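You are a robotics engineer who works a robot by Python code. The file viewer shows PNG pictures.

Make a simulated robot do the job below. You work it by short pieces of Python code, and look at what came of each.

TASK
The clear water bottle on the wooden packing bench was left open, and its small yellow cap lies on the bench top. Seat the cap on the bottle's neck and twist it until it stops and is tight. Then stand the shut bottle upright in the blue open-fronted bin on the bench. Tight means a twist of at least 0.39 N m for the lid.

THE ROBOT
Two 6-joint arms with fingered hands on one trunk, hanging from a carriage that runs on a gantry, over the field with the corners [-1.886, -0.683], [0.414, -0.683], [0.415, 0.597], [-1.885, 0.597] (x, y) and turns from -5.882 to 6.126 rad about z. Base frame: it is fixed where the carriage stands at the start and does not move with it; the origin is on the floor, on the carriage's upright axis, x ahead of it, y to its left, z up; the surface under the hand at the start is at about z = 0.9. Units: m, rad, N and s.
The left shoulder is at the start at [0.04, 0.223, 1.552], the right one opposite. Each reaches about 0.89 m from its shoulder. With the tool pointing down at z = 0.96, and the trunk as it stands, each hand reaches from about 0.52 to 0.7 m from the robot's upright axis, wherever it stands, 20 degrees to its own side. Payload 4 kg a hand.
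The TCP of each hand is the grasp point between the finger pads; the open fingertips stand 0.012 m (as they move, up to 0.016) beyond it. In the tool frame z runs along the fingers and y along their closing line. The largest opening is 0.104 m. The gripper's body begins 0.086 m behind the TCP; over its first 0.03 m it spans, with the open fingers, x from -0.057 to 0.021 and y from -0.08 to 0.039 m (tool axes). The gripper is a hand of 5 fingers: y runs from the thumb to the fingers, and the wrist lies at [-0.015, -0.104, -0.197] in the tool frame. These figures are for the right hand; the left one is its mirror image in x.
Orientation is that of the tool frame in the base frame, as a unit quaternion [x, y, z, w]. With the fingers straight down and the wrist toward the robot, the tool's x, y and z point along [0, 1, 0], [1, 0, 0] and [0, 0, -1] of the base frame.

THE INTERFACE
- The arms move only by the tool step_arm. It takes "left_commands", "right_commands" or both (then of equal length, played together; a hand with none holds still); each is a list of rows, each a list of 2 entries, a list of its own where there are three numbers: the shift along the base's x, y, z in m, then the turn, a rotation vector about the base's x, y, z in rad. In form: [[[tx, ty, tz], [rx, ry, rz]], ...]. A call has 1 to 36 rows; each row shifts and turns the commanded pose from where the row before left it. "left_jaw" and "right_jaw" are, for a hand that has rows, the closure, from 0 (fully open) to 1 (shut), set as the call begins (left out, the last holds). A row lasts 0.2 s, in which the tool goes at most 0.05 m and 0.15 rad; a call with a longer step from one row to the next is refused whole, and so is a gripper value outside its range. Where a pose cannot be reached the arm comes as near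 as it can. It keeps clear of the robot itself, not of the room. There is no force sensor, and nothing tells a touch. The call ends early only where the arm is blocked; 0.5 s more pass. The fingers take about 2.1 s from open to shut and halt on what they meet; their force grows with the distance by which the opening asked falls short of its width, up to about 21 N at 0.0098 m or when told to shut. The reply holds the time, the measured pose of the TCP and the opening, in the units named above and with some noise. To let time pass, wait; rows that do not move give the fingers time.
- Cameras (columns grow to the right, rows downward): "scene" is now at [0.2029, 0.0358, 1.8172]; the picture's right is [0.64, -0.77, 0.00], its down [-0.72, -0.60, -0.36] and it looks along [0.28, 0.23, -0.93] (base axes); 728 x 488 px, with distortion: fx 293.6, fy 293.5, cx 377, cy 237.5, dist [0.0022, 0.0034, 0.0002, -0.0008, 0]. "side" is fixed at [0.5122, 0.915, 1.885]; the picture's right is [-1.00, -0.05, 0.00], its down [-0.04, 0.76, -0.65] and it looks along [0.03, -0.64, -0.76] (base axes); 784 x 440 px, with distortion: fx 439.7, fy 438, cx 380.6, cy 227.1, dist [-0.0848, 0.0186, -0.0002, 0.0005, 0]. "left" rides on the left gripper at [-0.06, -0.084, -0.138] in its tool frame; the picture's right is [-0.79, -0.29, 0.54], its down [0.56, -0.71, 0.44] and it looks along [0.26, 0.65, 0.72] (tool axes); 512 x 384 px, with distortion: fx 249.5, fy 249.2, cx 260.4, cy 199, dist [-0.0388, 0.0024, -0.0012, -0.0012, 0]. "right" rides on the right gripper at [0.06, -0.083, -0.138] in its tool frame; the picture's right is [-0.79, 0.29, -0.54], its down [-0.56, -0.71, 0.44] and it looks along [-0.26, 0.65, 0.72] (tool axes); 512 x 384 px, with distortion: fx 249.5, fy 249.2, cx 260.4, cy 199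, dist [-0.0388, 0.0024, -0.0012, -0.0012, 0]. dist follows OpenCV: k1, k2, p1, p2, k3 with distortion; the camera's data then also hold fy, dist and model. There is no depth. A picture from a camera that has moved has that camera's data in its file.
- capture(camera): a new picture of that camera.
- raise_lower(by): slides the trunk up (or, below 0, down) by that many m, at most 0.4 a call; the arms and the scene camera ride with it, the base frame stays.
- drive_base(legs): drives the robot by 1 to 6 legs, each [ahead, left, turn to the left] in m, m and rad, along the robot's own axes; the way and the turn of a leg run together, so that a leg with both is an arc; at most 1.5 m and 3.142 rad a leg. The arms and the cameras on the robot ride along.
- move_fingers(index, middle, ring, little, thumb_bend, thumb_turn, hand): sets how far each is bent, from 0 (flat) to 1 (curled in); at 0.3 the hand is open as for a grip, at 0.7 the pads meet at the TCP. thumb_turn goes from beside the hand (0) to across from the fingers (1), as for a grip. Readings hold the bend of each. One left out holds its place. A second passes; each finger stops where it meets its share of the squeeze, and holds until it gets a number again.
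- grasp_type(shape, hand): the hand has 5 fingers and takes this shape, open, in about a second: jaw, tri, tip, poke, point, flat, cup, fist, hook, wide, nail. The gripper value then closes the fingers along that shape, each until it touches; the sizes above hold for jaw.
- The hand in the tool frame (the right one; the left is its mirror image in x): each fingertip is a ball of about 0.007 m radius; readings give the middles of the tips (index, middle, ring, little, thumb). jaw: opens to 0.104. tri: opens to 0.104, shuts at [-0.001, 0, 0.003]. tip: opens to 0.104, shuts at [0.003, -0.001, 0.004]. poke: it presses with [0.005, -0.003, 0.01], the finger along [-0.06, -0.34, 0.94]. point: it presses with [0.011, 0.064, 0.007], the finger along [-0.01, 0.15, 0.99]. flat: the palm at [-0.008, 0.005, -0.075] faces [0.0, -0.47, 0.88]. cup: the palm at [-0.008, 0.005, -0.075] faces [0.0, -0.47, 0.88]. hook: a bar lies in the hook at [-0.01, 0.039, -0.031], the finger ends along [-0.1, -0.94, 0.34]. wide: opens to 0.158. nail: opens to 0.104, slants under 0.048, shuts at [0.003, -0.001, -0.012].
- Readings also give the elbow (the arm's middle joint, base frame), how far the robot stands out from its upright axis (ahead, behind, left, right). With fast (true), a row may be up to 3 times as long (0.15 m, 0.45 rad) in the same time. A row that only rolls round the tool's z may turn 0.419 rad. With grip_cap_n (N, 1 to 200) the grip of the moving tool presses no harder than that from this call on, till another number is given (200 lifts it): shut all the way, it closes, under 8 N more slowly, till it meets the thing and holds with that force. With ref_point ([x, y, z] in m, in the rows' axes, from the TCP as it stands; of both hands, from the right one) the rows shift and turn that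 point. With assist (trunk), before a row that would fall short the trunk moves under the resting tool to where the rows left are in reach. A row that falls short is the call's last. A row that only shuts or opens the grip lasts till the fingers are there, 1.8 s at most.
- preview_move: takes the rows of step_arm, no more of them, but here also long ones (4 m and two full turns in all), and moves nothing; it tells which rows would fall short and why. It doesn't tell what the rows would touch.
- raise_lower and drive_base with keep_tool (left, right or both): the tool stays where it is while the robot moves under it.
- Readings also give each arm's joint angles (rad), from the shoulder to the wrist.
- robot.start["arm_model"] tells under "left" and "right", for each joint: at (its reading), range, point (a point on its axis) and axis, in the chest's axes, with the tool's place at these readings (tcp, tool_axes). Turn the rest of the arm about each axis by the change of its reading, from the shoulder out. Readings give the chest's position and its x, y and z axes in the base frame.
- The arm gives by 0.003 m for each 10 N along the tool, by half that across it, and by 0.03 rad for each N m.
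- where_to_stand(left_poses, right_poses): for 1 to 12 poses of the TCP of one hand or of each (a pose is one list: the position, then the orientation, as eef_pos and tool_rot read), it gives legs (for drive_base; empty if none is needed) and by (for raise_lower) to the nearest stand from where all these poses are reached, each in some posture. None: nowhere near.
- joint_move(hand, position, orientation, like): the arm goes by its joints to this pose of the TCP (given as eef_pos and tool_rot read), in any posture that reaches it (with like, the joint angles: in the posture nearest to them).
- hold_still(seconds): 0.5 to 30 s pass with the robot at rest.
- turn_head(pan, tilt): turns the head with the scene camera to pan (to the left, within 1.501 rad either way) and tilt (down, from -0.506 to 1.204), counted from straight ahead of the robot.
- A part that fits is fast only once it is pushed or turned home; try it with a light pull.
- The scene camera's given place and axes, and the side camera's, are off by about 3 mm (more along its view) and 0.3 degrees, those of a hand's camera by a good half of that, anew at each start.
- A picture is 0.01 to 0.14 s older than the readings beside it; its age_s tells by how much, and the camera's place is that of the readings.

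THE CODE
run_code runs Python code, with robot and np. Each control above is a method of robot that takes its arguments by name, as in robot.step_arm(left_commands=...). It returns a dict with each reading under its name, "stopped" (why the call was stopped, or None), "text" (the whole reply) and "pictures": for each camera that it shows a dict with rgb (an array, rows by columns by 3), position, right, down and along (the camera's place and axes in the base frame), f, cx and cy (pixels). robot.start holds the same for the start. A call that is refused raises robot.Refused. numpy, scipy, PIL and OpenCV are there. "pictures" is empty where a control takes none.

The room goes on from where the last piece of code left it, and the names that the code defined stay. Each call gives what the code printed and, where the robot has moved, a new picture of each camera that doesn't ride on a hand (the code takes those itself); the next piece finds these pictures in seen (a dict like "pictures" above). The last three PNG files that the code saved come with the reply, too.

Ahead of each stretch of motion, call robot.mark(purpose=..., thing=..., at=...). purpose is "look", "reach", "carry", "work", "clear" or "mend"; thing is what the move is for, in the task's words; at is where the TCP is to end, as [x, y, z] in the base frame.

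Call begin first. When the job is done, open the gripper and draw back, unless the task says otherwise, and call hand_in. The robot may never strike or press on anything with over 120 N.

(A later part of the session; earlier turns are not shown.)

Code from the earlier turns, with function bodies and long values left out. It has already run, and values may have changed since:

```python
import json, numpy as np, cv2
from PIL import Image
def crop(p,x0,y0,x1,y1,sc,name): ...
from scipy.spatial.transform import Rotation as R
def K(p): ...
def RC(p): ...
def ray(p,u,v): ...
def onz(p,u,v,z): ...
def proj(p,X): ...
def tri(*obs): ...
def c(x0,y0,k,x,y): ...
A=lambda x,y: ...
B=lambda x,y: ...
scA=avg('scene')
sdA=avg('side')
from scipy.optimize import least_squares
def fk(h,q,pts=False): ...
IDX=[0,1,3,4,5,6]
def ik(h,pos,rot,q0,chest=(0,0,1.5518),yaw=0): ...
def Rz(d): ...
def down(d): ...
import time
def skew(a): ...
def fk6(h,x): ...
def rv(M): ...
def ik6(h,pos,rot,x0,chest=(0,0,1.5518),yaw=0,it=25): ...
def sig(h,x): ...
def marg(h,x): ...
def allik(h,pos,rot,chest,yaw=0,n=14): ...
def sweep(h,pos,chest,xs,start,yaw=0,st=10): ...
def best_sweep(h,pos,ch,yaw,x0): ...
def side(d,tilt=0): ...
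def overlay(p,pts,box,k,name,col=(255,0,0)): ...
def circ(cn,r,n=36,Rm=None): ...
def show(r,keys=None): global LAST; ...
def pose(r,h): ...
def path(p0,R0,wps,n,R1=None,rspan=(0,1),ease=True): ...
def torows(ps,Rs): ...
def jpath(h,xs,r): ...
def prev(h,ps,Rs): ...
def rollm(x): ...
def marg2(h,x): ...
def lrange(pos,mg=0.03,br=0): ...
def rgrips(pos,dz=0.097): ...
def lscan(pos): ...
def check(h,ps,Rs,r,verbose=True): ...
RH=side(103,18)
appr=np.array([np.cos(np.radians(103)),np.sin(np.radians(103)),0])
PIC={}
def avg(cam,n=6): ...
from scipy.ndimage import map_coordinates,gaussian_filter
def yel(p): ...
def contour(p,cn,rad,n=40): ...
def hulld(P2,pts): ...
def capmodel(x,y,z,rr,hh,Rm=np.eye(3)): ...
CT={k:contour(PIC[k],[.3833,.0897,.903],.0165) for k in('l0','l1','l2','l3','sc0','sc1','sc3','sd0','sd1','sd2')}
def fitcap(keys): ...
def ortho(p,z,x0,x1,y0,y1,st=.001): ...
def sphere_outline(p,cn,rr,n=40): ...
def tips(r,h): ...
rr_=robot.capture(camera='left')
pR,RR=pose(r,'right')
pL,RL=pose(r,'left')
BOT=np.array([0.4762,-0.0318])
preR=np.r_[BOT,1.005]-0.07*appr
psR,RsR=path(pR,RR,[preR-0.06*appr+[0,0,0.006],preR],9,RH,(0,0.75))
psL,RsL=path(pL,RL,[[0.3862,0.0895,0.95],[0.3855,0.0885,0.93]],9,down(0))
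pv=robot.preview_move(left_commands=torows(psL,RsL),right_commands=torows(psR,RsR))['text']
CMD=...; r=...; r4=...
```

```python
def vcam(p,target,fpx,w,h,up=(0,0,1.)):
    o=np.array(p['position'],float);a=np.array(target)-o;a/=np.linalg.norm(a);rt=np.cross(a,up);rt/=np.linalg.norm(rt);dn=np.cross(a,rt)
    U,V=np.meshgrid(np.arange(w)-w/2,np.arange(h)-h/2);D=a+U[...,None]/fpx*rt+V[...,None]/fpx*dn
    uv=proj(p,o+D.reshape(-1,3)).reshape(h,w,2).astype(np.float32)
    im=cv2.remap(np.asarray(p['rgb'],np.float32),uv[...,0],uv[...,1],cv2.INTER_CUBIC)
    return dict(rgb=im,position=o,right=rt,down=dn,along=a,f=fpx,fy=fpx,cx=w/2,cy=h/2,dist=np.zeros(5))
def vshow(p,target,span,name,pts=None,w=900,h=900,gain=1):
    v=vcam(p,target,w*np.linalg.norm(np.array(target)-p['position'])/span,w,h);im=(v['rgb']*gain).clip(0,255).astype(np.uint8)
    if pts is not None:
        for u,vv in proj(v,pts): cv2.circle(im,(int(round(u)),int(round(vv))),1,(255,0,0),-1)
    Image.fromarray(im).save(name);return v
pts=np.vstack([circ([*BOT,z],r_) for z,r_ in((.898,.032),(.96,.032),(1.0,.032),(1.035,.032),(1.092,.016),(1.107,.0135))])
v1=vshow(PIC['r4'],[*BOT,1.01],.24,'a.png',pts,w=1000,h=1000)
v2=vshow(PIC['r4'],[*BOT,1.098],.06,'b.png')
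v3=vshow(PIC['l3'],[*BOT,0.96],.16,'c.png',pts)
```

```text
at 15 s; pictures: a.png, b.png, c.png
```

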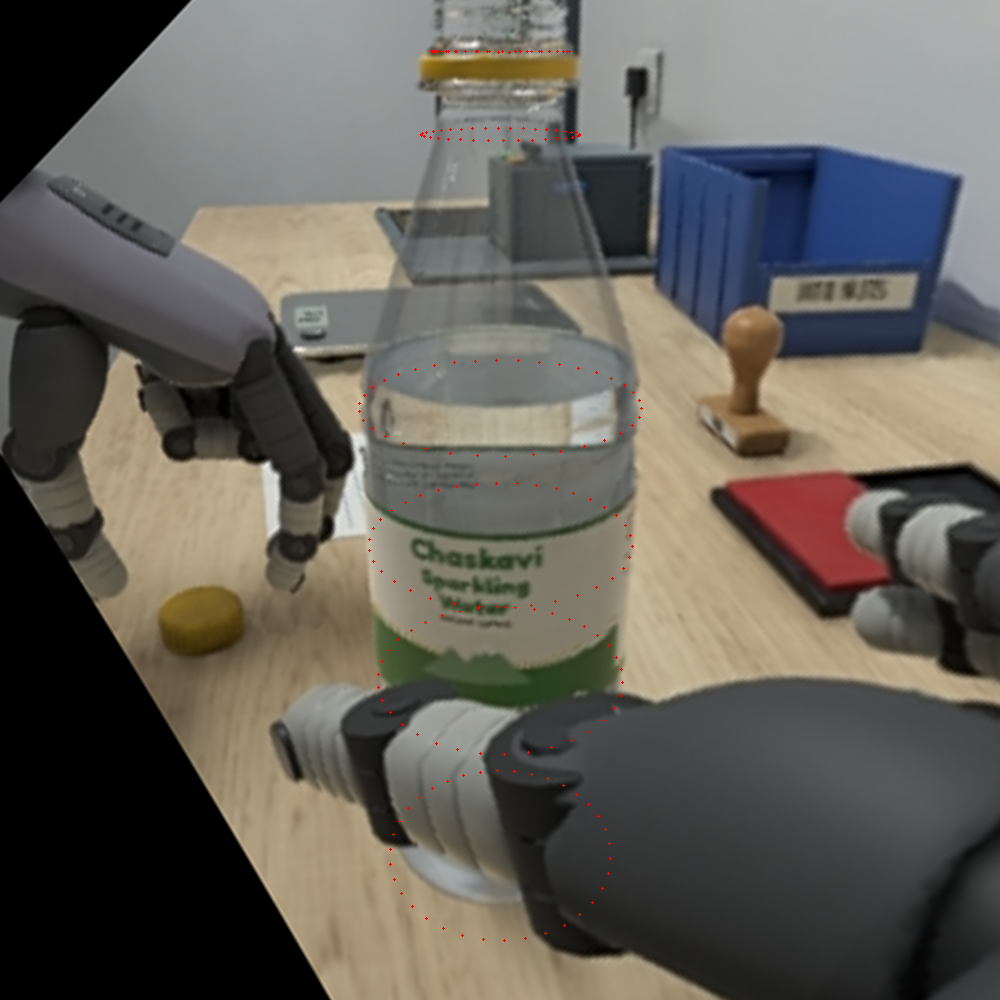

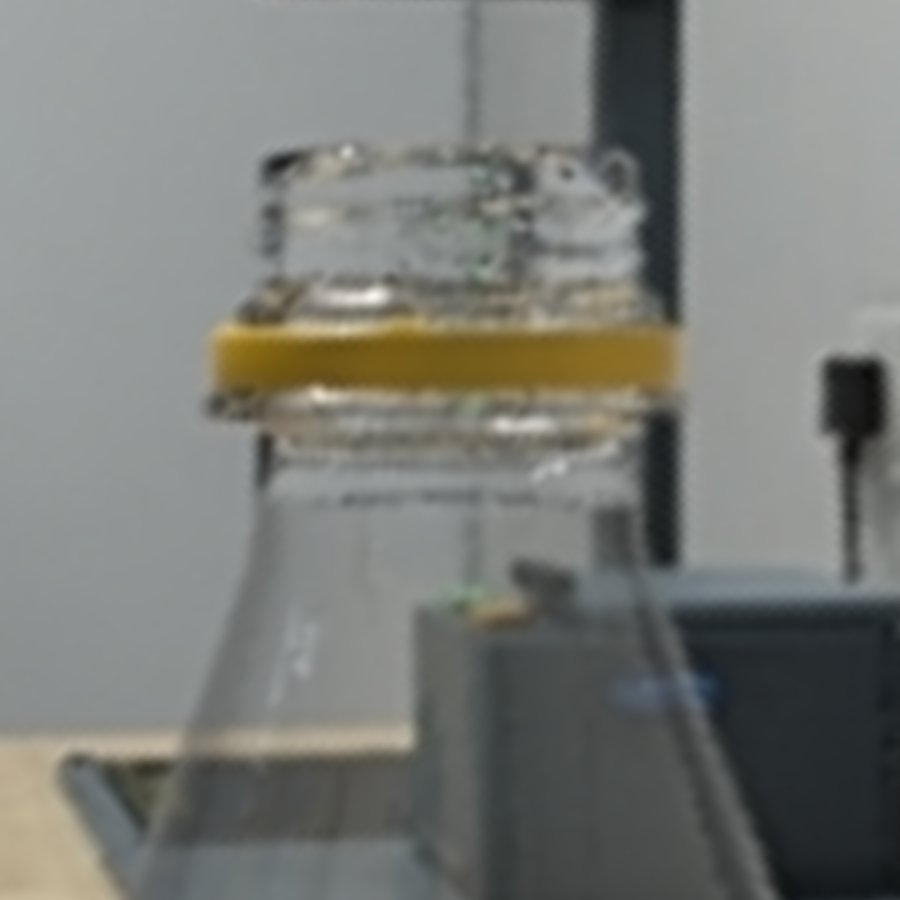

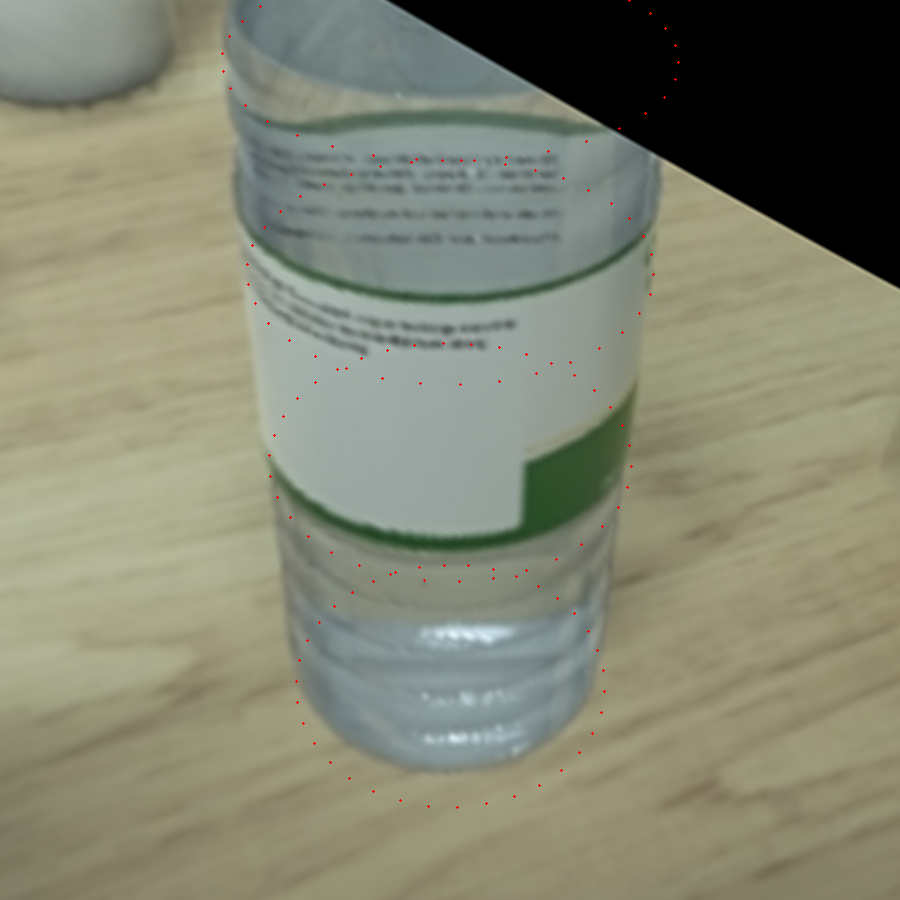

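```python
PIC['sc4']=avg('scene',6);PIC['sd4']=avg('side',6)
CAMOF=lambda k:{'l':'left','r':'right'}.get(k[0]) or {'sc':'scene','sd':'side'}[k[:2]]
def orthoV(p,z,x0,x1,y0,y1,st):
    X,Y=np.meshgrid(np.arange(x0,x1,st),np.arange(y0,y1,st));W=np.c_[X.ravel(),Y.ravel(),np.full(X.size,z)];uv=proj(p,W)
    dep=(W-p['position'])@p['along'];nn=np.linalg.norm(W-p['position'],axis=1)
    g=np.asarray(p['rgb'],float).mean(2);ok=(uv[:,0]>2)&(uv[:,0]<g.shape[1]-3)&(uv[:,1]>2)&(uv[:,1]<g.shape[0]-3)&(dep>0.45*nn)
    im=np.log(map_coordinates(g,[uv[:,1],uv[:,0]],order=1,mode='nearest').reshape(X.shape)+10)
    return (gaussian_filter(im,1.5)-gaussian_filter(im,6)).astype(np.float32),ok.reshape(X.shape)
BX=(.29,.8,-.27,.45);ST=.001;ZT=.898
keys=['l0','l1','l2','l3','l4','r0','r1','r2','r3','r4','sc2','sc3','sc4','sd2','sd4']
OR={k:orthoV(PIC[k],ZT,*BX,ST) for k in keys}
def matches(a,b,hw=28,sr=12,thr=.7):
    A_,oa=OR[a];B_,ob=OR[b];out=[]
    for i in range(hw+sr,A_.shape[0]-hw-sr,35):
        for j in range(hw+sr,A_.shape[1]-hw-sr,35):
            if not(oa[i-hw:i+hw,j-hw:j+hw].all() and ob[i-hw-sr:i+hw+sr,j-hw-sr:j+hw+sr].all()): continue
            T=A_[i-hw:i+hw,j-hw:j+hw]
            x,y=BX[0]+j*ST,BX[2]+i*ST
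            card=(.39<x<.50 and .15<y<.29)
            if T.std()>0.025 and not card: continue
            C=cv2.matchTemplate(B_[i-hw-sr:i+hw+sr,j-hw-sr:j+hw+sr],T,cv2.TM_CCOEFF_NORMED);m,n=np.unravel_index(C.argmax(),C.shape)
            if C[m,n]<thr or min(m,n)<1 or max(m,n)>=2*sr: continue
            g=np.array([C[m,n+1]-C[m,n-1],C[m+1,n]-C[m-1,n]])/2;hxy=(C[m+1,n+1]-C[m+1,n-1]-C[m-1,n+1]+C[m-1,n-1])/4
            H=-np.array([[C[m,n+1]+C[m,n-1]-2*C[m,n],hxy],[hxy,C[m+1,n]+C[m-1,n]-2*C[m,n]]])
            w,V=np.linalg.eigh(H)
            if w[0]<=1e-4: continue
            d=np.linalg.solve(H,g)
            if np.abs(d).max()>1.5: continue
            sh=(np.array([n-sr,m-sr])+d)*ST
            out.append((proj(PIC[a],[x,y,ZT])[0],proj(PIC[b],[x+sh[0],y+sh[1],ZT])[0],V@np.diag(np.sqrt(w/w[1]))@V.T,(x,y),sh,C[m,n]))
    return out
MT={}
import itertools
for a,b in itertools.combinations(keys,2):
    if (a,b) in(('l2','l3'),('r1','r2'),('r1','r3'),('r2','r3'),('sc3','sc4'),('sd2','sd4')): continue
    m=matches(a,b)
    if len(m)>=2: MT[a,b]=m;print(a,b,len(m),np.median([q[4] for q in m],0),np.std([q[4] for q in m],0))
```

```text
l0 l1 52 [0.0007 0.0013] [0.0005 0.0005]
l0 l2 10 [0.0024 0.0015] [0.001  0.0007]
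l0 l3 9 [0.0015 0.0012] [0.0007 0.001 ]
l0 l4 6 [0.0021 0.003 ] [0.0009 0.001 ]
l0 r0 8 [-0.0054  0.0073] [0.0003 0.0006]
l0 r1 17 [-0.0018  0.0105] [0.0005 0.0003]
l0 r2 17 [-0.0019  0.0103] [0.0005 0.0003]
l0 r3 4 [-0.0003  0.0113] [0.0004 0.0003]
l0 sc2 43 [-0.0077  0.0014] [0.0011 0.0017]
l0 sc3 32 [-0.0073  0.0009] [0.0012 0.0016]
l0 sc4 30 [-0.0064 -0.0003] [0.001  0.0012]
l0 sd2 69 [-0.0061  0.003 ] [0.0011 0.0021]
l0 sd4 66 [-0.006   0.0027] [0.0011 0.0022]
l1 l2 12 [0.0017 0.0003] [0.0008 0.0007]
l1 l3 10 [0.0007 0.0001] [0.0005 0.0007]
l1 l4 7 [0.0014 0.0017] [0.0007 0.0007]
l1 r0 14 [-0.006  0.007] [0.0008 0.0007]
l1 r1 18 [-0.003   0.0098] [0.0004 0.0007]
l1 r2 18 [-0.0032  0.0094] [0.0004 0.0008]
l1 r3 15 [-0.0014  0.0109] [0.0005 0.0009]
l1 sc2 45 [-0.0081  0.0018] [0.002  0.0017]
l1 sc3 41 [-0.0082  0.0015] [0.0028 0.0017]
l1 sc4 27 [-0.0067  0.0007] [0.0019 0.0019]
l1 sd2 58 [-0.0066  0.0025] [0.0015 0.003 ]
l1 sd4 50 [-0.0067  0.0022] [0.0017 0.0026]
l2 l4 10 [-0.0001  0.0015] [0.0035 0.001 ]
l2 r1 5 [-0.0059  0.0094] [0.0007 0.0004]
l2 r2 5 [-0.0061  0.0092] [0.0008 0.0004]
l2 r3 5 [-0.0039  0.0105] [0.0006 0.0005]
l2 sc2 9 [-0.0069  0.0013] [0.0018 0.0012]
l2 sc3 9 [-0.0064 -0.0005] [0.0017 0.001 ]
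l2 sc4 9 [-0.0063 -0.0007] [0.0015 0.0018]
l2 sd2 9 [-0.0082  0.0027] [0.0019 0.0034]
l2 sd4 8 [-0.0086  0.0031] [0.0018 0.0036]
l3 l4 10 [0.0009 0.0016] [0.0002 0.0015]
l3 r1 5 [-0.0041  0.0096] [0.0003 0.0005]
l3 r2 5 [-0.0043  0.0094] [0.0004 0.0005]
l3 r3 4 [-0.0025  0.0105] [0.0003 0.0005]
l3 sc2 6 [-0.0059  0.0014] [0.001 0.001]
l3 sc3 9 [-0.0059  0.0006] [0.0008 0.0007]
l3 sc4 5 [-0.0058  0.0005] [0.0008 0.0018]
l3 sd2 7 [-0.0069  0.0033] [0.0012 0.0036]
l3 sd4 7 [-0.0068  0.0035] [0.0012 0.0036]
l4 r1 3 [-0.0054  0.0078] [0.0006 0.0004]
l4 r2 4 [-0.005   0.0075] [0.0006 0.0004]
l4 r3 5 [-0.0029  0.0089] [0.0005 0.0005]
l4 sc2 6 [-0.0066 -0.0001] [0.001  0.0009]
l4 sc3 8 [-0.0068 -0.0009] [0.0008 0.0008]
l4 sc4 10 [-0.0065 -0.0005] [0.0008 0.0008]
l4 sd2 5 [-0.0078  0.0014] [0.0017 0.0031]
l4 sd4 5 [-0.0076  0.0018] [0.0017 0.0032]
r0 r1 8 [0.0039 0.0027] [0.0011 0.0011]
r0 r2 8 [0.0036 0.0024] [0.001  0.0011]
r0 r3 8 [0.0054 0.0038] [0.0012 0.0014]
r0 sc2 19 [-0.0037 -0.0044] [0.0003 0.0006]
r0 sc3 18 [-0.0032 -0.0048] [0.0003 0.0005]
r0 sc4 2 [-0.003  -0.0057] [0.0001 0.0002]
r0 sd2 19 [-0.0015  0.0006] [0.0004 0.0007]
r0 sd4 7 [-0.0016  0.0002] [0.0002 0.0004]
r1 r4 3 [0.0086 0.0055] [0.0006 0.0026]
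r1 sc2 26 [-0.006  -0.0075] [0.002  0.0014]
r1 sc3 21 [-0.0056 -0.0079] [0.0021 0.001 ]
r1 sc4 8 [-0.0031 -0.0079] [0.0029 0.0012]
r1 sd2 28 [-0.0042 -0.004 ] [0.0009 0.0028]
r1 sd4 20 [-0.0048 -0.0052] [0.0009 0.0028]
r2 r4 3 [0.0085 0.006 ] [0.0006 0.0021]
r2 sc2 26 [-0.006  -0.0072] [0.002  0.0015]
r2 sc3 21 [-0.0054 -0.0076] [0.0021 0.0009]
r2 sc4 9 [-0.0033 -0.0076] [0.0026 0.0014]
r2 sd2 28 [-0.0041 -0.0037] [0.0009 0.0028]
r2 sd4 20 [-0.0047 -0.0049] [0.0009 0.0027]
r3 r4 2 [0.0062 0.005 ] [0.0003 0.0004]
r3 sc2 24 [-0.0076 -0.0085] [0.0018 0.0014]
r3 sc3 21 [-0.0072 -0.0087] [0.0022 0.001 ]
r3 sc4 5 [-0.0066 -0.0088] [0.0028 0.0014]
r3 sd2 25 [-0.0058 -0.0054] [0.001  0.0021]
r3 sd4 25 [-0.0065 -0.0056] [0.0014 0.0022]
sc2 sc3 74 [ 0.0005 -0.0005] [0.0004 0.0005]
sc2 sc4 58 [ 0.0007 -0.0003] [0.0002 0.0005]
sc2 sd2 57 [0.0017 0.0036] [0.0011 0.0024]
sc2 sd4 53 [0.0013 0.0033] [0.0011 0.0018]
sc3 sd2 48 [0.0011 0.0038] [0.0012 0.0019]
sc3 sd4 44 [0.0008 0.0036] [0.0012 0.0014]
sc4 sd2 38 [-0.0004  0.0023] [0.0009 0.0025]
sc4 sd4 45 [-0.0003  0.0023] [0.0011 0.0016]
at 15 s; pictures: none, as the robot has not moved
```

```python
VR={}
tiles=[]
for k in('l0','l1','sc2','sc3','sd2','sc1'):
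    VR[k]=vshow(PIC[k],[*BOT,1.098],.06,'t.png',w=450,h=450,gain=1.5 if k[0]=='l' else 1.2);tiles.append(np.array(Image.open('t.png')))
Image.fromarray(np.vstack([np.hstack(tiles[:3]),np.hstack(tiles[3:])])).save('a.png')
import os;os.remove('t.png')
```

```text
at 15 s; pictures: a.png
```

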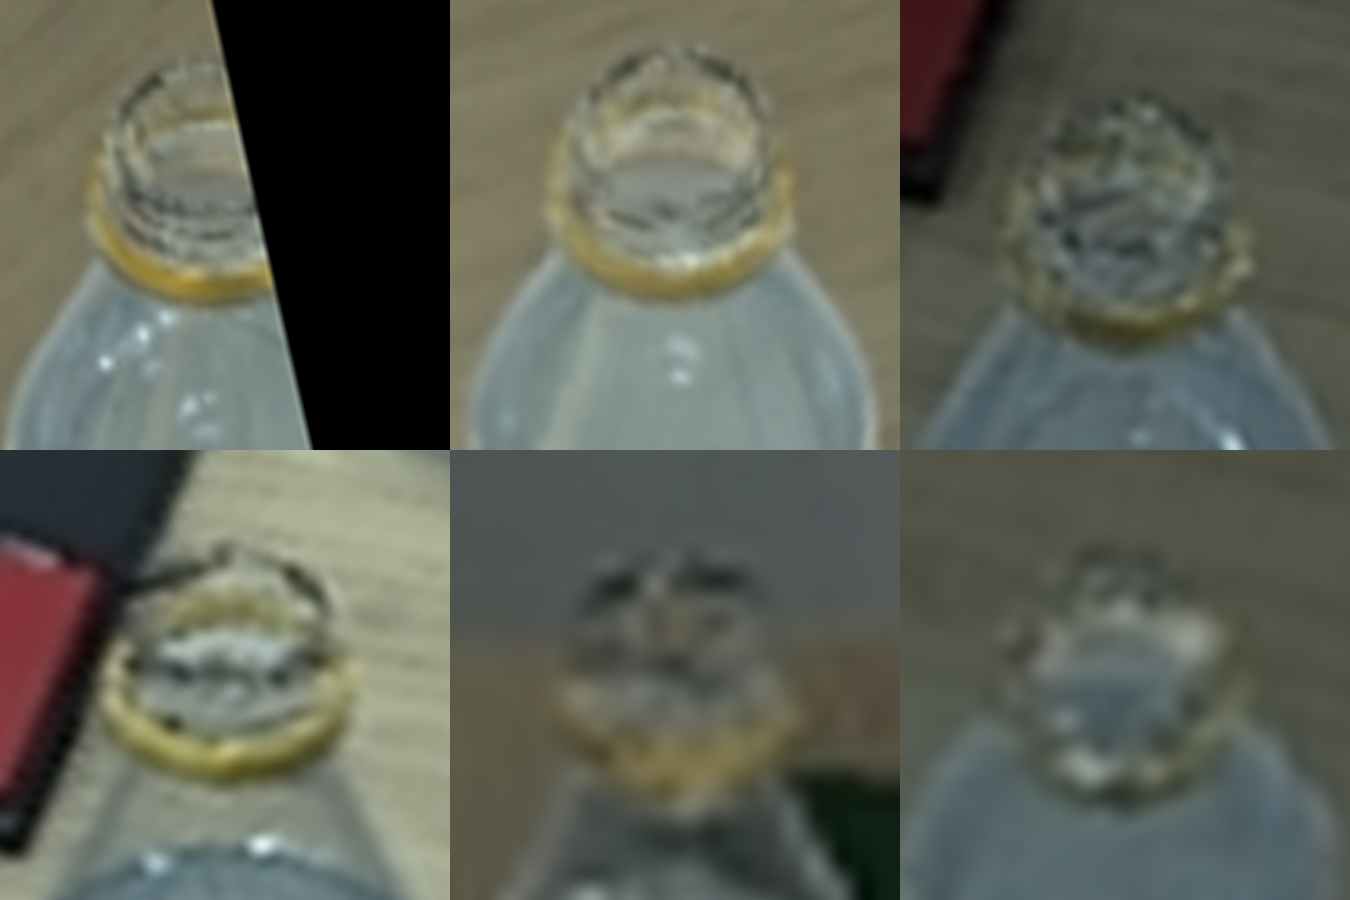

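```python
VR['r4']=v2
RING={'l0':(87,None,289),'l1':(96,347,284),'sc2':(102,356,331),'sc3':(102,357,315),'sd2':(102,353,325),'sc1':(100,350,345),'r4':(210,685,360)}
for k in('l4','r4','sc2'): CT[k]=contour(PIC[k],[.3855,.0885,.903] if k!='r4' else onz(PIC['r4'],161,355.5,.903),.0165)
CT.pop('sc2')
cams=['left','right','scene','side'];allk=sorted(set(keys)|set(CT)|set(RING))
def corr(p,m,base=None,dp=None):
    b=base or p;Rb=RC(b);W=R.from_rotvec(Rb.T@m[3:6]+(0 if dp is None else dp[3:])).as_matrix();q=dict(p)
    q['position']=np.array(p['position'])+Rb.T@m[:3]+(0 if dp is None else dp[:3])
    q['right'],q['down'],q['along']=(RC(p)@W.T);return q
def nrm(p,uv): 
    n=cv2.undistortPoints(np.array(uv,float).reshape(-1,1,2),K(p),np.array(p['dist'],float))[:,0];return np.c_[n,np.ones(len(n))]
MN={k:(nrm(PIC[k[0]],[q[0] for q in m]),nrm(PIC[k[1]],[q[1] for q in m]),np.array([q[2] for q in m])) for k,m in MT.items()}
def bp(p,n,z): d=n@RC(p);return p['position']+d*((z-p['position'][2])/d[:,2])[:,None]
def unpack(v):
    M={c_:v[6*i:6*i+6] for i,c_ in enumerate(cams)};g=v[24:33];D={k:v[33+6*i:39+6*i] for i,k in enumerate(allk)};return M,g,D
def resid(v):
    M,g,D=unpack(v);C_={k:corr(PIC[k],M[CAMOF(k)],dp=D[k]) for k in allk};o=[]
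    zt,cx_,cy_,cr,chh,bx,by,rz_,rr=g
    for (a,b),(na,nb,W) in MN.items():
        e=(bp(C_[a],na,zt)-bp(C_[b],nb,zt))[:,:2];sg=.0012 if 's' in(a[0],b[0]) else .0007
        o.append(np.einsum('nij,nj->ni',W,e).ravel()/sg/max(1,len(e)/8)**.5)
    for k in CT: o.append(hulld(proj(C_[k],capmodel(cx_,cy_,zt,cr,chh)),CT[k])/1.2)
    for k,(l,r_,nb) in RING.items():
        vv=corr(VR[k],M[CAMOF(k)],PIC[k],D[k]);uv=proj(vv,circ([bx,by,rz_],rr,120));px=VR[k]['f']/PIC[k]['f']*.4
        o.append([(uv[:,0].min()-l)/px]+([(uv[:,0].max()-r_)/px] if r_ else[])+[(uv[np.argmin(np.linalg.norm(circ([bx,by,rz_],rr,120)-vv['position'],axis=1)),1]-nb)/px])
    for c_ in cams:
        k=1 if c_ in('scene','side') else .6
        o.append(M[c_]/(k*np.array([.003,.003,.005,.0052,.0052,.0052])))
    for k in allk: o.append(D[k]/(np.array([.0004]*3+[.001]*3) if k[:2]!='sd' else 1e-5))
    return np.concatenate(o)
v0=np.r_[np.zeros(24),[.898,.3855,.0885,.0155,.0122,*BOT,1.098,.016],np.zeros(6*len(allk))]
t=time.time();sol=least_squares(resid,v0,x_scale=1e-3,loss='soft_l1',max_nfev=12)
MC,G,D=unpack(sol.x);print(time.time()-t,sol.cost,len(sol.fun));print(MC);print(G)
cov=np.linalg.inv(sol.jac.T@sol.jac);print(np.sqrt(np.diag(cov))[:33])
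for k in allk: print(k,D[k])
def cc(p,cam): return corr(p,MC[cam])
for h,k,box,nm in(('left','l4',(200,170,320,330),'a.png'),('right','r4',(185,160,305,370),'b.png')):
    T=tips(r,h);q=cc(PIC[k],h);overlay(q,np.vstack([sphere_outline(q,T[i],.007) for i in(0,1,4)]),box,5,nm)
```

```text
32.15330386161804 177.5298574977312 3982
{'left': array([ 0.0014,  0.0022,  0.0005, -0.0013,  0.0006,  0.0005]), 'right': array([ 0.0031,  0.0021,  0.0001, -0.0015,  0.0003,  0.0013]), 'scene': array([ 0.0006, -0.0016,  0.0002,  0.0002,  0.0013, -0.0021]), 'side': array([-0.0008, -0.0011, -0.001 ,  0.0018,  0.0001,  0.001 ])}
[ 0.8999  0.3847  0.0886  0.0153  0.012   0.4768 -0.032   1.0991  0.0163]
[0.0013 0.0015 0.0013 0.0013 0.0014 0.0012 0.0014 0.0016 0.0012 0.0011 0.0015 0.0012 0.0018 0.0018 0.0015 0.0014 0.0015 0.0015 0.0023 0.0021 0.0027 0.0015
 0.0017 0.0017 0.0011 0.0018 0.0012 0.0001 0.0005 0.0018 0.0012 0.0011 0.0002]
l0 [-0.0005  0.0002 -0.      0.0001  0.0003  0.0004]
l1 [ 0.0001  0.     -0.0013  0.0003  0.0007 -0.0001]
l2 [ 0.      0.0001 -0.0007  0.0003  0.0003 -0.0003]
l3 [ 0.0001  0.0002  0.0002 -0.0001 -0.0002  0.0003]
l4 [-0.0001 -0.001   0.0005 -0.0005  0.     -0.0004]
r0 [ 0.0001  0.0003  0.0006  0.0004 -0.0005 -0.0001]
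r1 [-0.     -0.     -0.0001  0.0001  0.0001 -0.0004]
r2 [ 0.0001  0.      0.      0.0003 -0.     -0.0003]
r3 [-0.0012 -0.0006 -0.0002 -0.0001  0.0006  0.0003]
r4 [ 0.0003  0.0002 -0.0017 -0.0009  0.0006  0.0007]
sc0 [ 0.0001 -0.      0.     -0.0001 -0.0002 -0.    ]
sc1 [-0.0001 -0.     -0.     -0.0001  0.0001  0.    ]
sc2 [ 0.0001 -0.      0.     -0.0004 -0.0006  0.0002]
sc3 [ 0.0001  0.0001  0.     -0.0002 -0.0003  0.0006]
sc4 [ 0.0001  0.0001 -0.     -0.0002 -0.0001  0.0003]
sd0 [-0. -0.  0. -0.  0. -0.]
sd1 [-0. -0.  0. -0.  0. -0.]
sd2 [-0. -0.  0. -0.  0. -0.]
sd4 [ 0.  0. -0.  0. -0.  0.]
at 15 s; pictures: a.png, b.png
```

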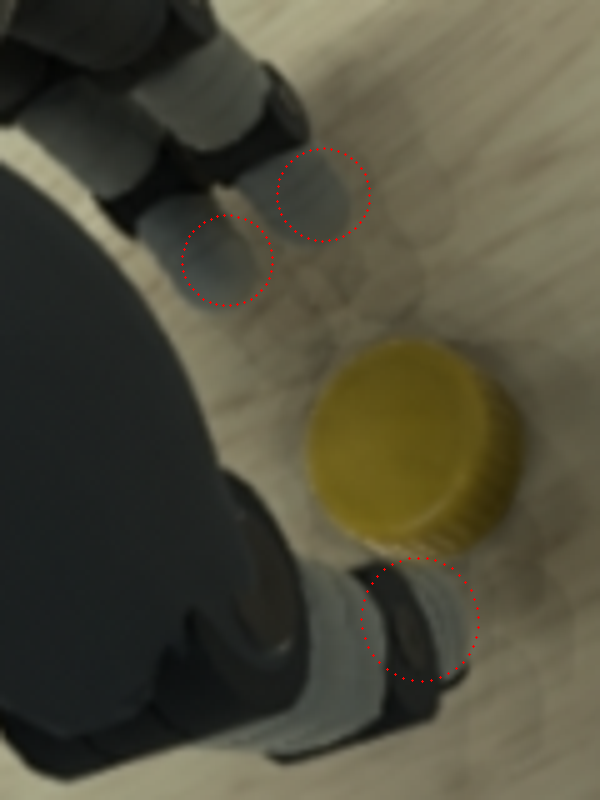

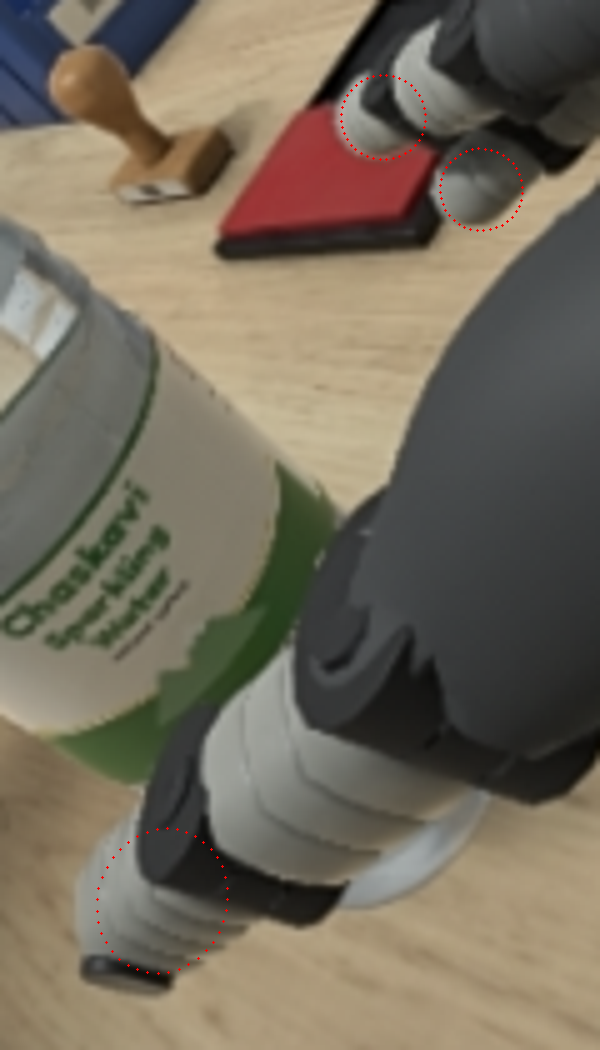

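```python
ps=[robot.capture(camera='left')['pictures']['left'] for _ in range(12)]
print(np.std([q['position'] for q in ps],0),np.std([q['along'] for q in ps],0))
print(robot.capture(camera='left')['text'])
MNT={'left':(np.array([-0.06,-0.0835,-0.138]),np.array([[-0.7892,-0.2868,0.5433],[0.5575,-0.7064,0.4363],[0.2586,0.647,0.7173]])),
     'right':(np.array([0.06,-0.0835,-0.138]),np.array([[-0.7892,0.2868,-0.5433],[-0.5575,-0.7064,0.4363],[-0.2586,0.647,0.7173]]))}
def tcp_from(p,h):
    U,_,Vt=np.linalg.svd(RC(p).T@MNT[h][1]);Rm=U@Vt;return p['position']-Rm@MNT[h][0],Rm
for h,k in(('left','l4'),('right','r4')):
    a,b=tcp_from(avg(h,8),h);print(h,a,'read',r[h+'_eef_pos'],'cmd',CMD[h][0],rv(b@CMD[h][1].T))
print(r['left_fingertips'])
BOT=np.array([0.4768,-0.032])
gR=np.r_[BOT,1.003]+0.003*appr
psR,RsR=path(*CMD['right'],[gR],7,RH)
psL,RsL=path(*CMD['left'],[[0.3852,0.0883,0.9105]],7,down(0))
check('right',psR,RsR,r)
print(robot.preview_move(left_commands=torows(psL,RsL),right_commands=torows(psR,RsR))['text'])
```

```text
[0. 0. 0.] [0. 0. 0.]
taken
left [0.3862 0.0888 0.9312] read [0.3852, 0.0884, 0.931] cmd [0.3855 0.0885 0.93  ] [ 0.0017  0.0016 -0.0028]
right [ 0.4907 -0.0997  1.0072] read [0.4914, -0.0996, 1.0054] cmd [ 0.4919 -0.1     1.005 ] [0.0057 0.0015 0.0006]
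[[-0.0087, 0.0321, 0.0042], [0.0101, 0.0322, 0.0043], [0.0259, -0.0062, -0.0548], [0.0426, -0.0106, -0.0617], [-0.0002, -0.032, 0.0029]]
right max step 0.0129 0.0
   [ 0.4919 -0.1     1.005 ] [ 0.85 -0.22  0.85  1.05 -1.04  0.12] 0.0 0.05 0.15
   [ 0.4904 -0.093   1.0048] [ 0.84 -0.24  0.85  1.03 -1.04  0.13] 0.0 0.05 0.137
   [ 0.4881 -0.0828  1.0045] [ 0.84 -0.25  0.85  1.02 -1.02  0.13] 0.0 0.05 0.118
   [ 0.4854 -0.0708  1.0042] [ 0.84 -0.28  0.84  1.   -1.01  0.13] 0.0 0.05 0.096
   [ 0.4826 -0.0582  1.0038] [ 0.84 -0.3   0.84  0.98 -0.99  0.13] 0.0 0.05 0.073
   [ 0.48   -0.0462  1.0035] [ 0.84 -0.32  0.83  0.97 -0.97  0.13] 0.0 0.049 0.053
   [ 0.4777 -0.0361  1.0032] [ 0.84 -0.34  0.81  0.96 -0.96  0.13] 0.0 0.048 0.036
   [ 0.4761 -0.0291  1.003 ] [ 0.84 -0.35  0.81  0.95 -0.95  0.13] 0.0 0.047 0.025
every row is in reach
left fingertips at the last pose, as now bent (base frame): [[0.417, 0.081, 0.907], [0.417, 0.099, 0.906], [0.378, 0.115, 0.965], [0.375, 0.131, 0.971], [0.353, 0.089, 0.907]]
right fingertips at the last pose, as now bent (base frame): [[0.531, -0.01, 1.013], [0.533, -0.016, 0.992], [0.535, -0.026, 0.974], [0.537, -0.05, 0.956], [0.418, -0.041, 1.002]]
at 15 s; pictures: scene, side
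```

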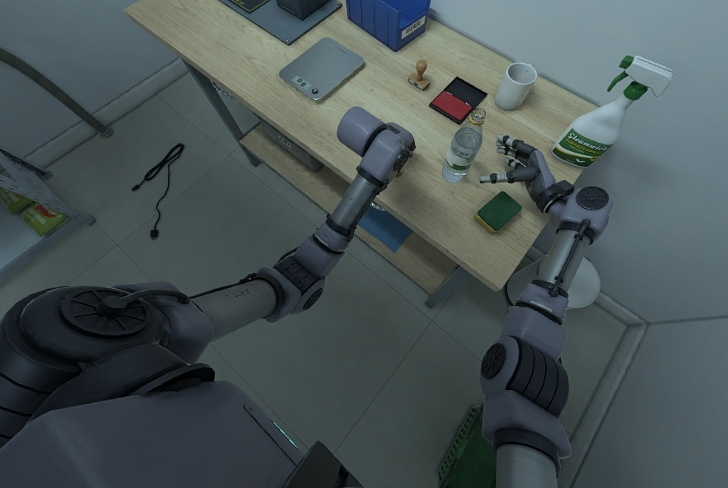

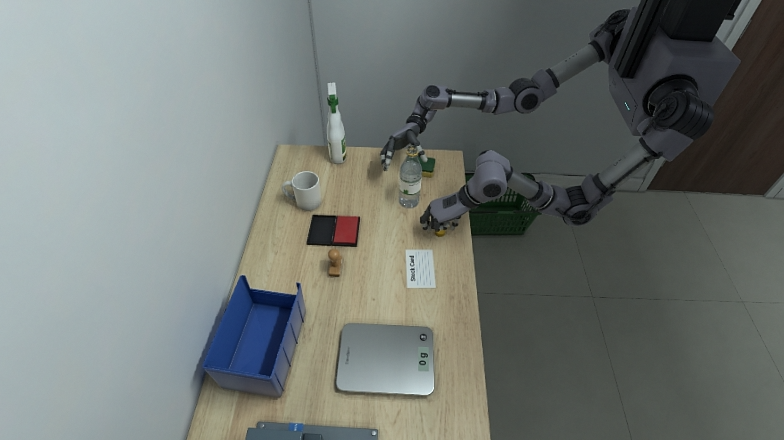

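```python
gR=np.r_[BOT,1.002]+0.003*appr+[0.0007,0,0]
psR,RsR=path(*CMD['right'],[gR],7,RH)
psL,RsL=path(*CMD['left'],[[0.3846,0.088,0.9105]],7,down(0))
robot.mark(purpose='reach',thing='yellow cap (left hand) and water bottle (right hand)',at=[0.3846,0.088,0.9105])
r=show(robot.step_arm(left_commands=torows(psL,RsL),right_commands=torows(psR,RsR),right_jaw=0.18))
CMD={'left':(psL[-1],RsL[-1]),'right':(psR[-1],RsR[-1])}
PIC['l5']=avg('left',4);PIC['r5']=avg('right',4);r5=r
for h,k in(('left','l5'),('right','r5')):
    a,b=tcp_from(PIC[k],h);print(h,a,'cmd',CMD[h][0],rv(b@CMD[h][1].T));print(tips(r,h))
q=cc(PIC['l5'],'left');overlay(q,capmodel(G[1],G[2],G[0],.0155,.0122),(200,170,330,330),6,'a.png')
q=cc(PIC['r5'],'right');overlay(q,np.vstack([circ([*BOT,z],r_) for z,r_ in((.96,.032),(1.0,.032),(1.099,.016))]),(0,0,512,384),2,'b.png')
crop(avg('scene',4),360,90,540,220,5,'c.png')
```

```text
t 16.6 stopped None
left [0.3859 0.0887 0.9127] [ 0.708  0.706  0.    -0.001] w 0.0495 q [ 0.363  0.04   1.714  0.04  -1.429  0.005]
right [ 0.4747 -0.0297  1.0033] [ 0.504  0.632  0.366 -0.461] w 0.0859 q [ 0.841 -0.353  0.806  0.948 -0.949  0.131]
chest [-0.1955, -0.1941, 1.2966] [-0.1915, -0.1901, -0.002]
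left [0.3854 0.0879 0.9146] cmd [0.3846 0.088  0.9105] [-0.0001  0.0003 -0.0035]
[[0.418  0.0799 0.9084]
 [0.4181 0.0987 0.9084]
 [0.3799 0.1145 0.9675]
 [0.3755 0.1312 0.9745]
 [0.3539 0.0886 0.9098]]
right [ 0.4752 -0.0278  1.0017] cmd [ 0.4768 -0.0291  1.002 ] [ 0.0027  0.0024 -0.0001]
[[ 0.5218 -0.0114  1.0124]
 [ 0.5227 -0.0177  0.9932]
 [ 0.5254 -0.0274  0.9748]
 [ 0.5286 -0.0493  0.9567]
 [ 0.4245 -0.0382  1.0015]]
at 17 s; pictures: scene, side, a.png, b.png, c.png
```

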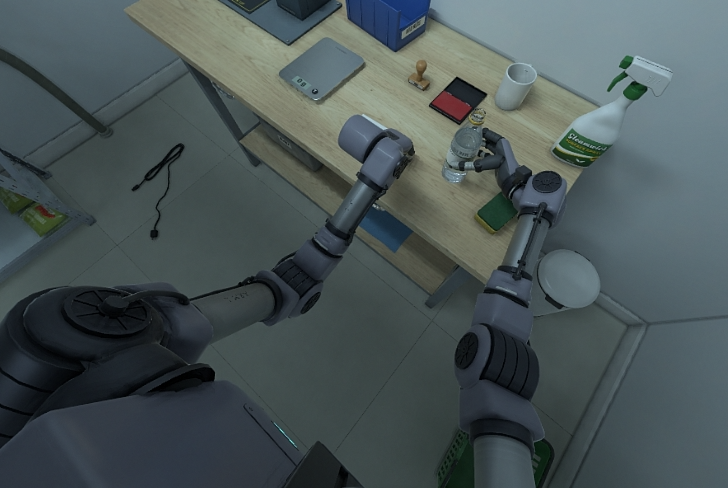

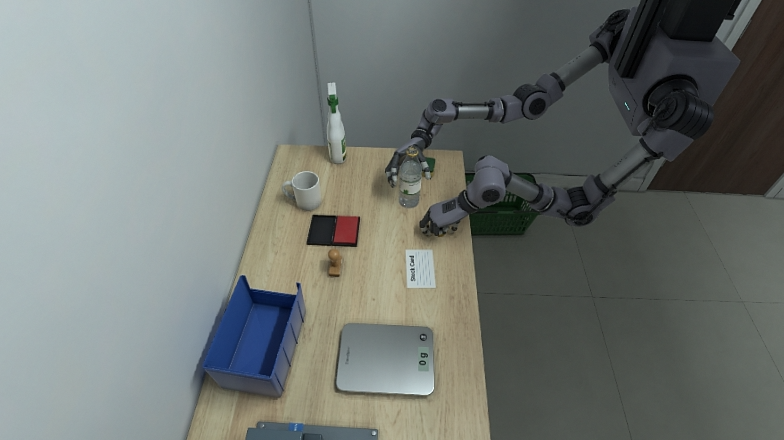

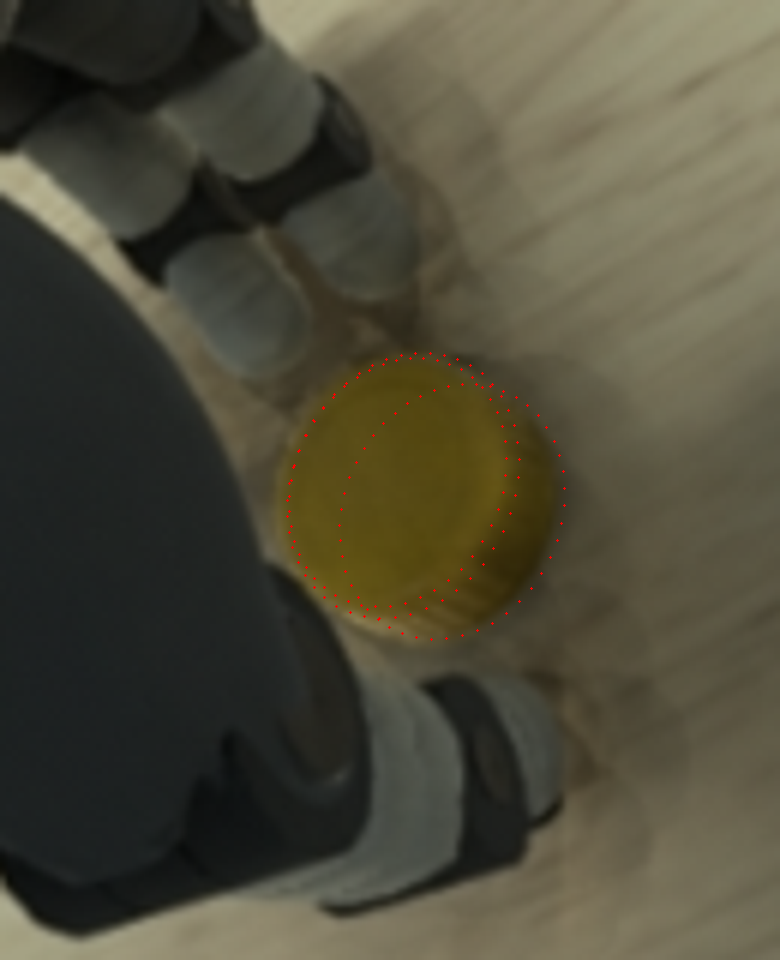

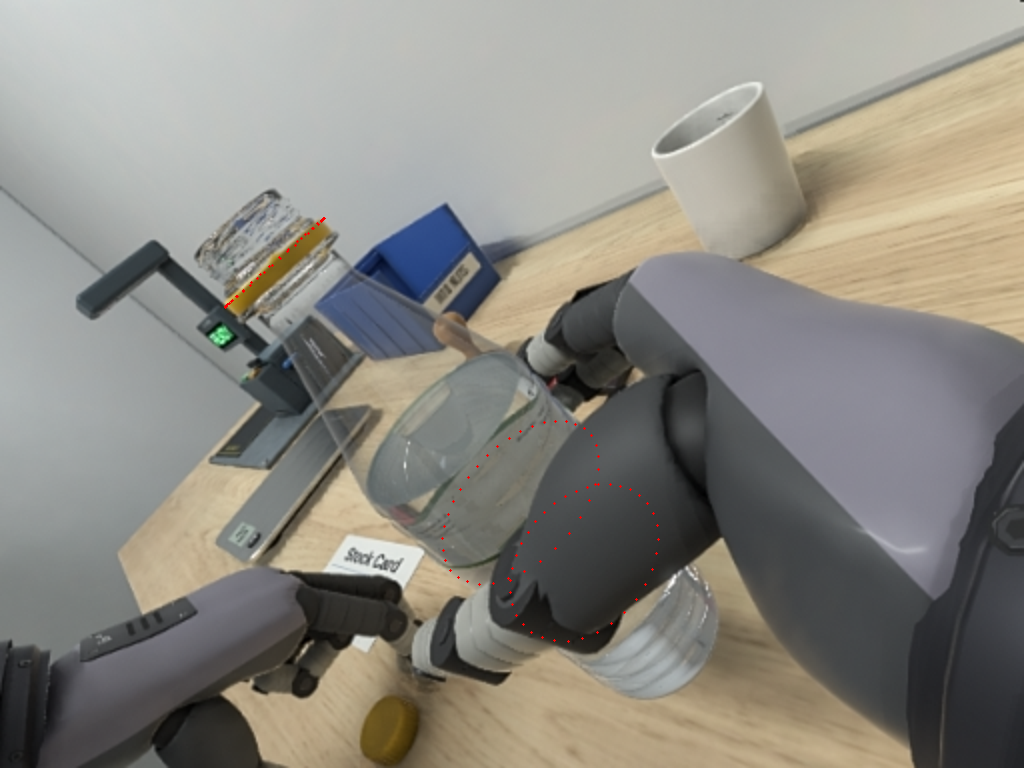

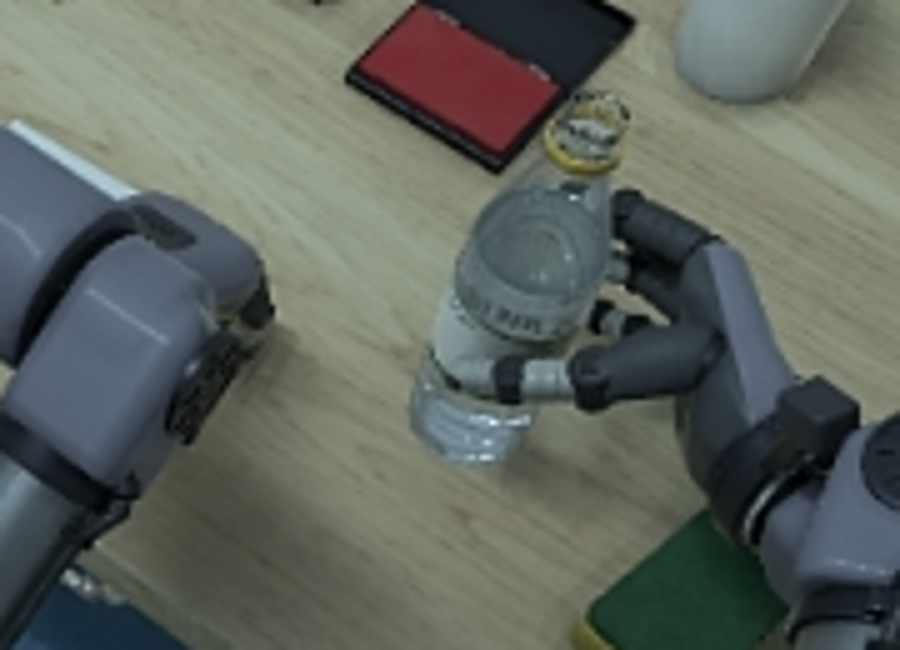

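```python
ZT=0.8999
REF={k:corr(PIC[k],MC[CAMOF(k)],dp=D[k]) for k in allk}
def register(p,cam,refs,thr=.6):
    q=cc(p,cam);PIC['_q']=q;OR['_q']=orthoV(q,ZT,*BX,ST);obs=[]
    for k in refs:
        PIC['_'+k]=REF[k]
        if '_'+k not in OR: OR['_'+k]=orthoV(REF[k],ZT,*BX,ST)
        for ua,ub,W,xy,sh,_ in matches('_'+k,'_q',thr=thr): obs.append((ub,W,xy))
    n=nrm(q,[o[0] for o in obs]);W=np.array([o[1] for o in obs]);XY=np.array([o[2] for o in obs])
    f=lambda d:np.r_[np.einsum('nij,nj->ni',W,bp(corr(q,np.zeros(6),dp=d),n,ZT)[:,:2]-XY).ravel()/.0006,d[:3]/.003,d[3:]/.002]
    o=least_squares(f,np.zeros(6),x_scale=1e-3,loss='soft_l1');print('reg n',len(obs),o.x,'rms',np.sqrt(np.mean(o.fun**2)))
    return corr(q,np.zeros(6),dp=o.x),corr(p,np.zeros(6),dp=o.x)
for k,h,refs in(('l4','left',['l1','l2','l3']),('l5','left',['l1','l2','l3','l4']),('r4','right',['r0','r1','r3','l1']),('r5','right',['r0','r1','r3','l1','r4'])):
    q,pp=register(PIC[k],h,refs);print(k,tcp_from(pp,h)[0])
for rr_ in(r4,r5):
    for h in('left','right'): print(h,jpath(h,[np.array(rr_[h+'_joint angles'])[IDX]],rr_)[0],rr_[h+'_eef_pos'])
print(r5['left_bend'],r4['left_bend'],r5['left_fingertips'])
d=np.abs(PIC['l5']['rgb']-PIC['l4']['rgb']);
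a=np.hstack([PIC['l4']['rgb'][170:330,200:330],PIC['l5']['rgb'][170:330,200:330]]);Image.fromarray((a*1.5).clip(0,255).astype(np.uint8)).resize((1300,800),Image.BICUBIC).save('a.png')
v=vshow(cc(PIC['r5'],'right'),[.385,.088,.915],.11,'b.png')
```

```text
reg n 30 [ 0.0002 -0.0005  0.0057 -0.0035  0.015  -0.0001] rms 2.676533879157945
l4 [0.3844 0.0878 0.9354]
reg n 38 [-0.0004  0.0007 -0.0001 -0.0001  0.0025 -0.0046] rms 2.0926749517639447
l5 [0.3848 0.0882 0.9142]
reg n 7 [ 0.0012  0.0006 -0.0023 -0.0003  0.0008  0.0016] rms 1.8277006927321748
r4 [ 0.4916 -0.099   1.0049]
reg n 13 [-0.0001 -0.0007  0.0026 -0.0013  0.0008  0.0014] rms 0.8562263092234483
r5 [ 0.4749 -0.0286  1.0041]
left [[0.3842 0.0922 0.9305]] [0.3852, 0.0884, 0.931]
right [[ 0.4909 -0.0969  1.0055]] [0.4914, -0.0996, 1.0054]
left [[0.3842 0.0908 0.9123]] [0.3859, 0.0887, 0.9127]
right [[ 0.4738 -0.0255  1.003 ]] [0.4747, -0.0297, 1.0033]
[0.51, 0.51, 0.95, 0.96, 0.51, 1.0] [0.51, 0.51, 0.95, 0.96, 0.51, 1.0] [[-0.0087, 0.0321, 0.0042], [0.0101, 0.0322, 0.0043], [0.0259, -0.0062, -0.0548], [0.0426, -0.0106, -0.0617], [-0.0002, -0.032, 0.0029]]
at 17 s; pictures: a.png, b.png
```

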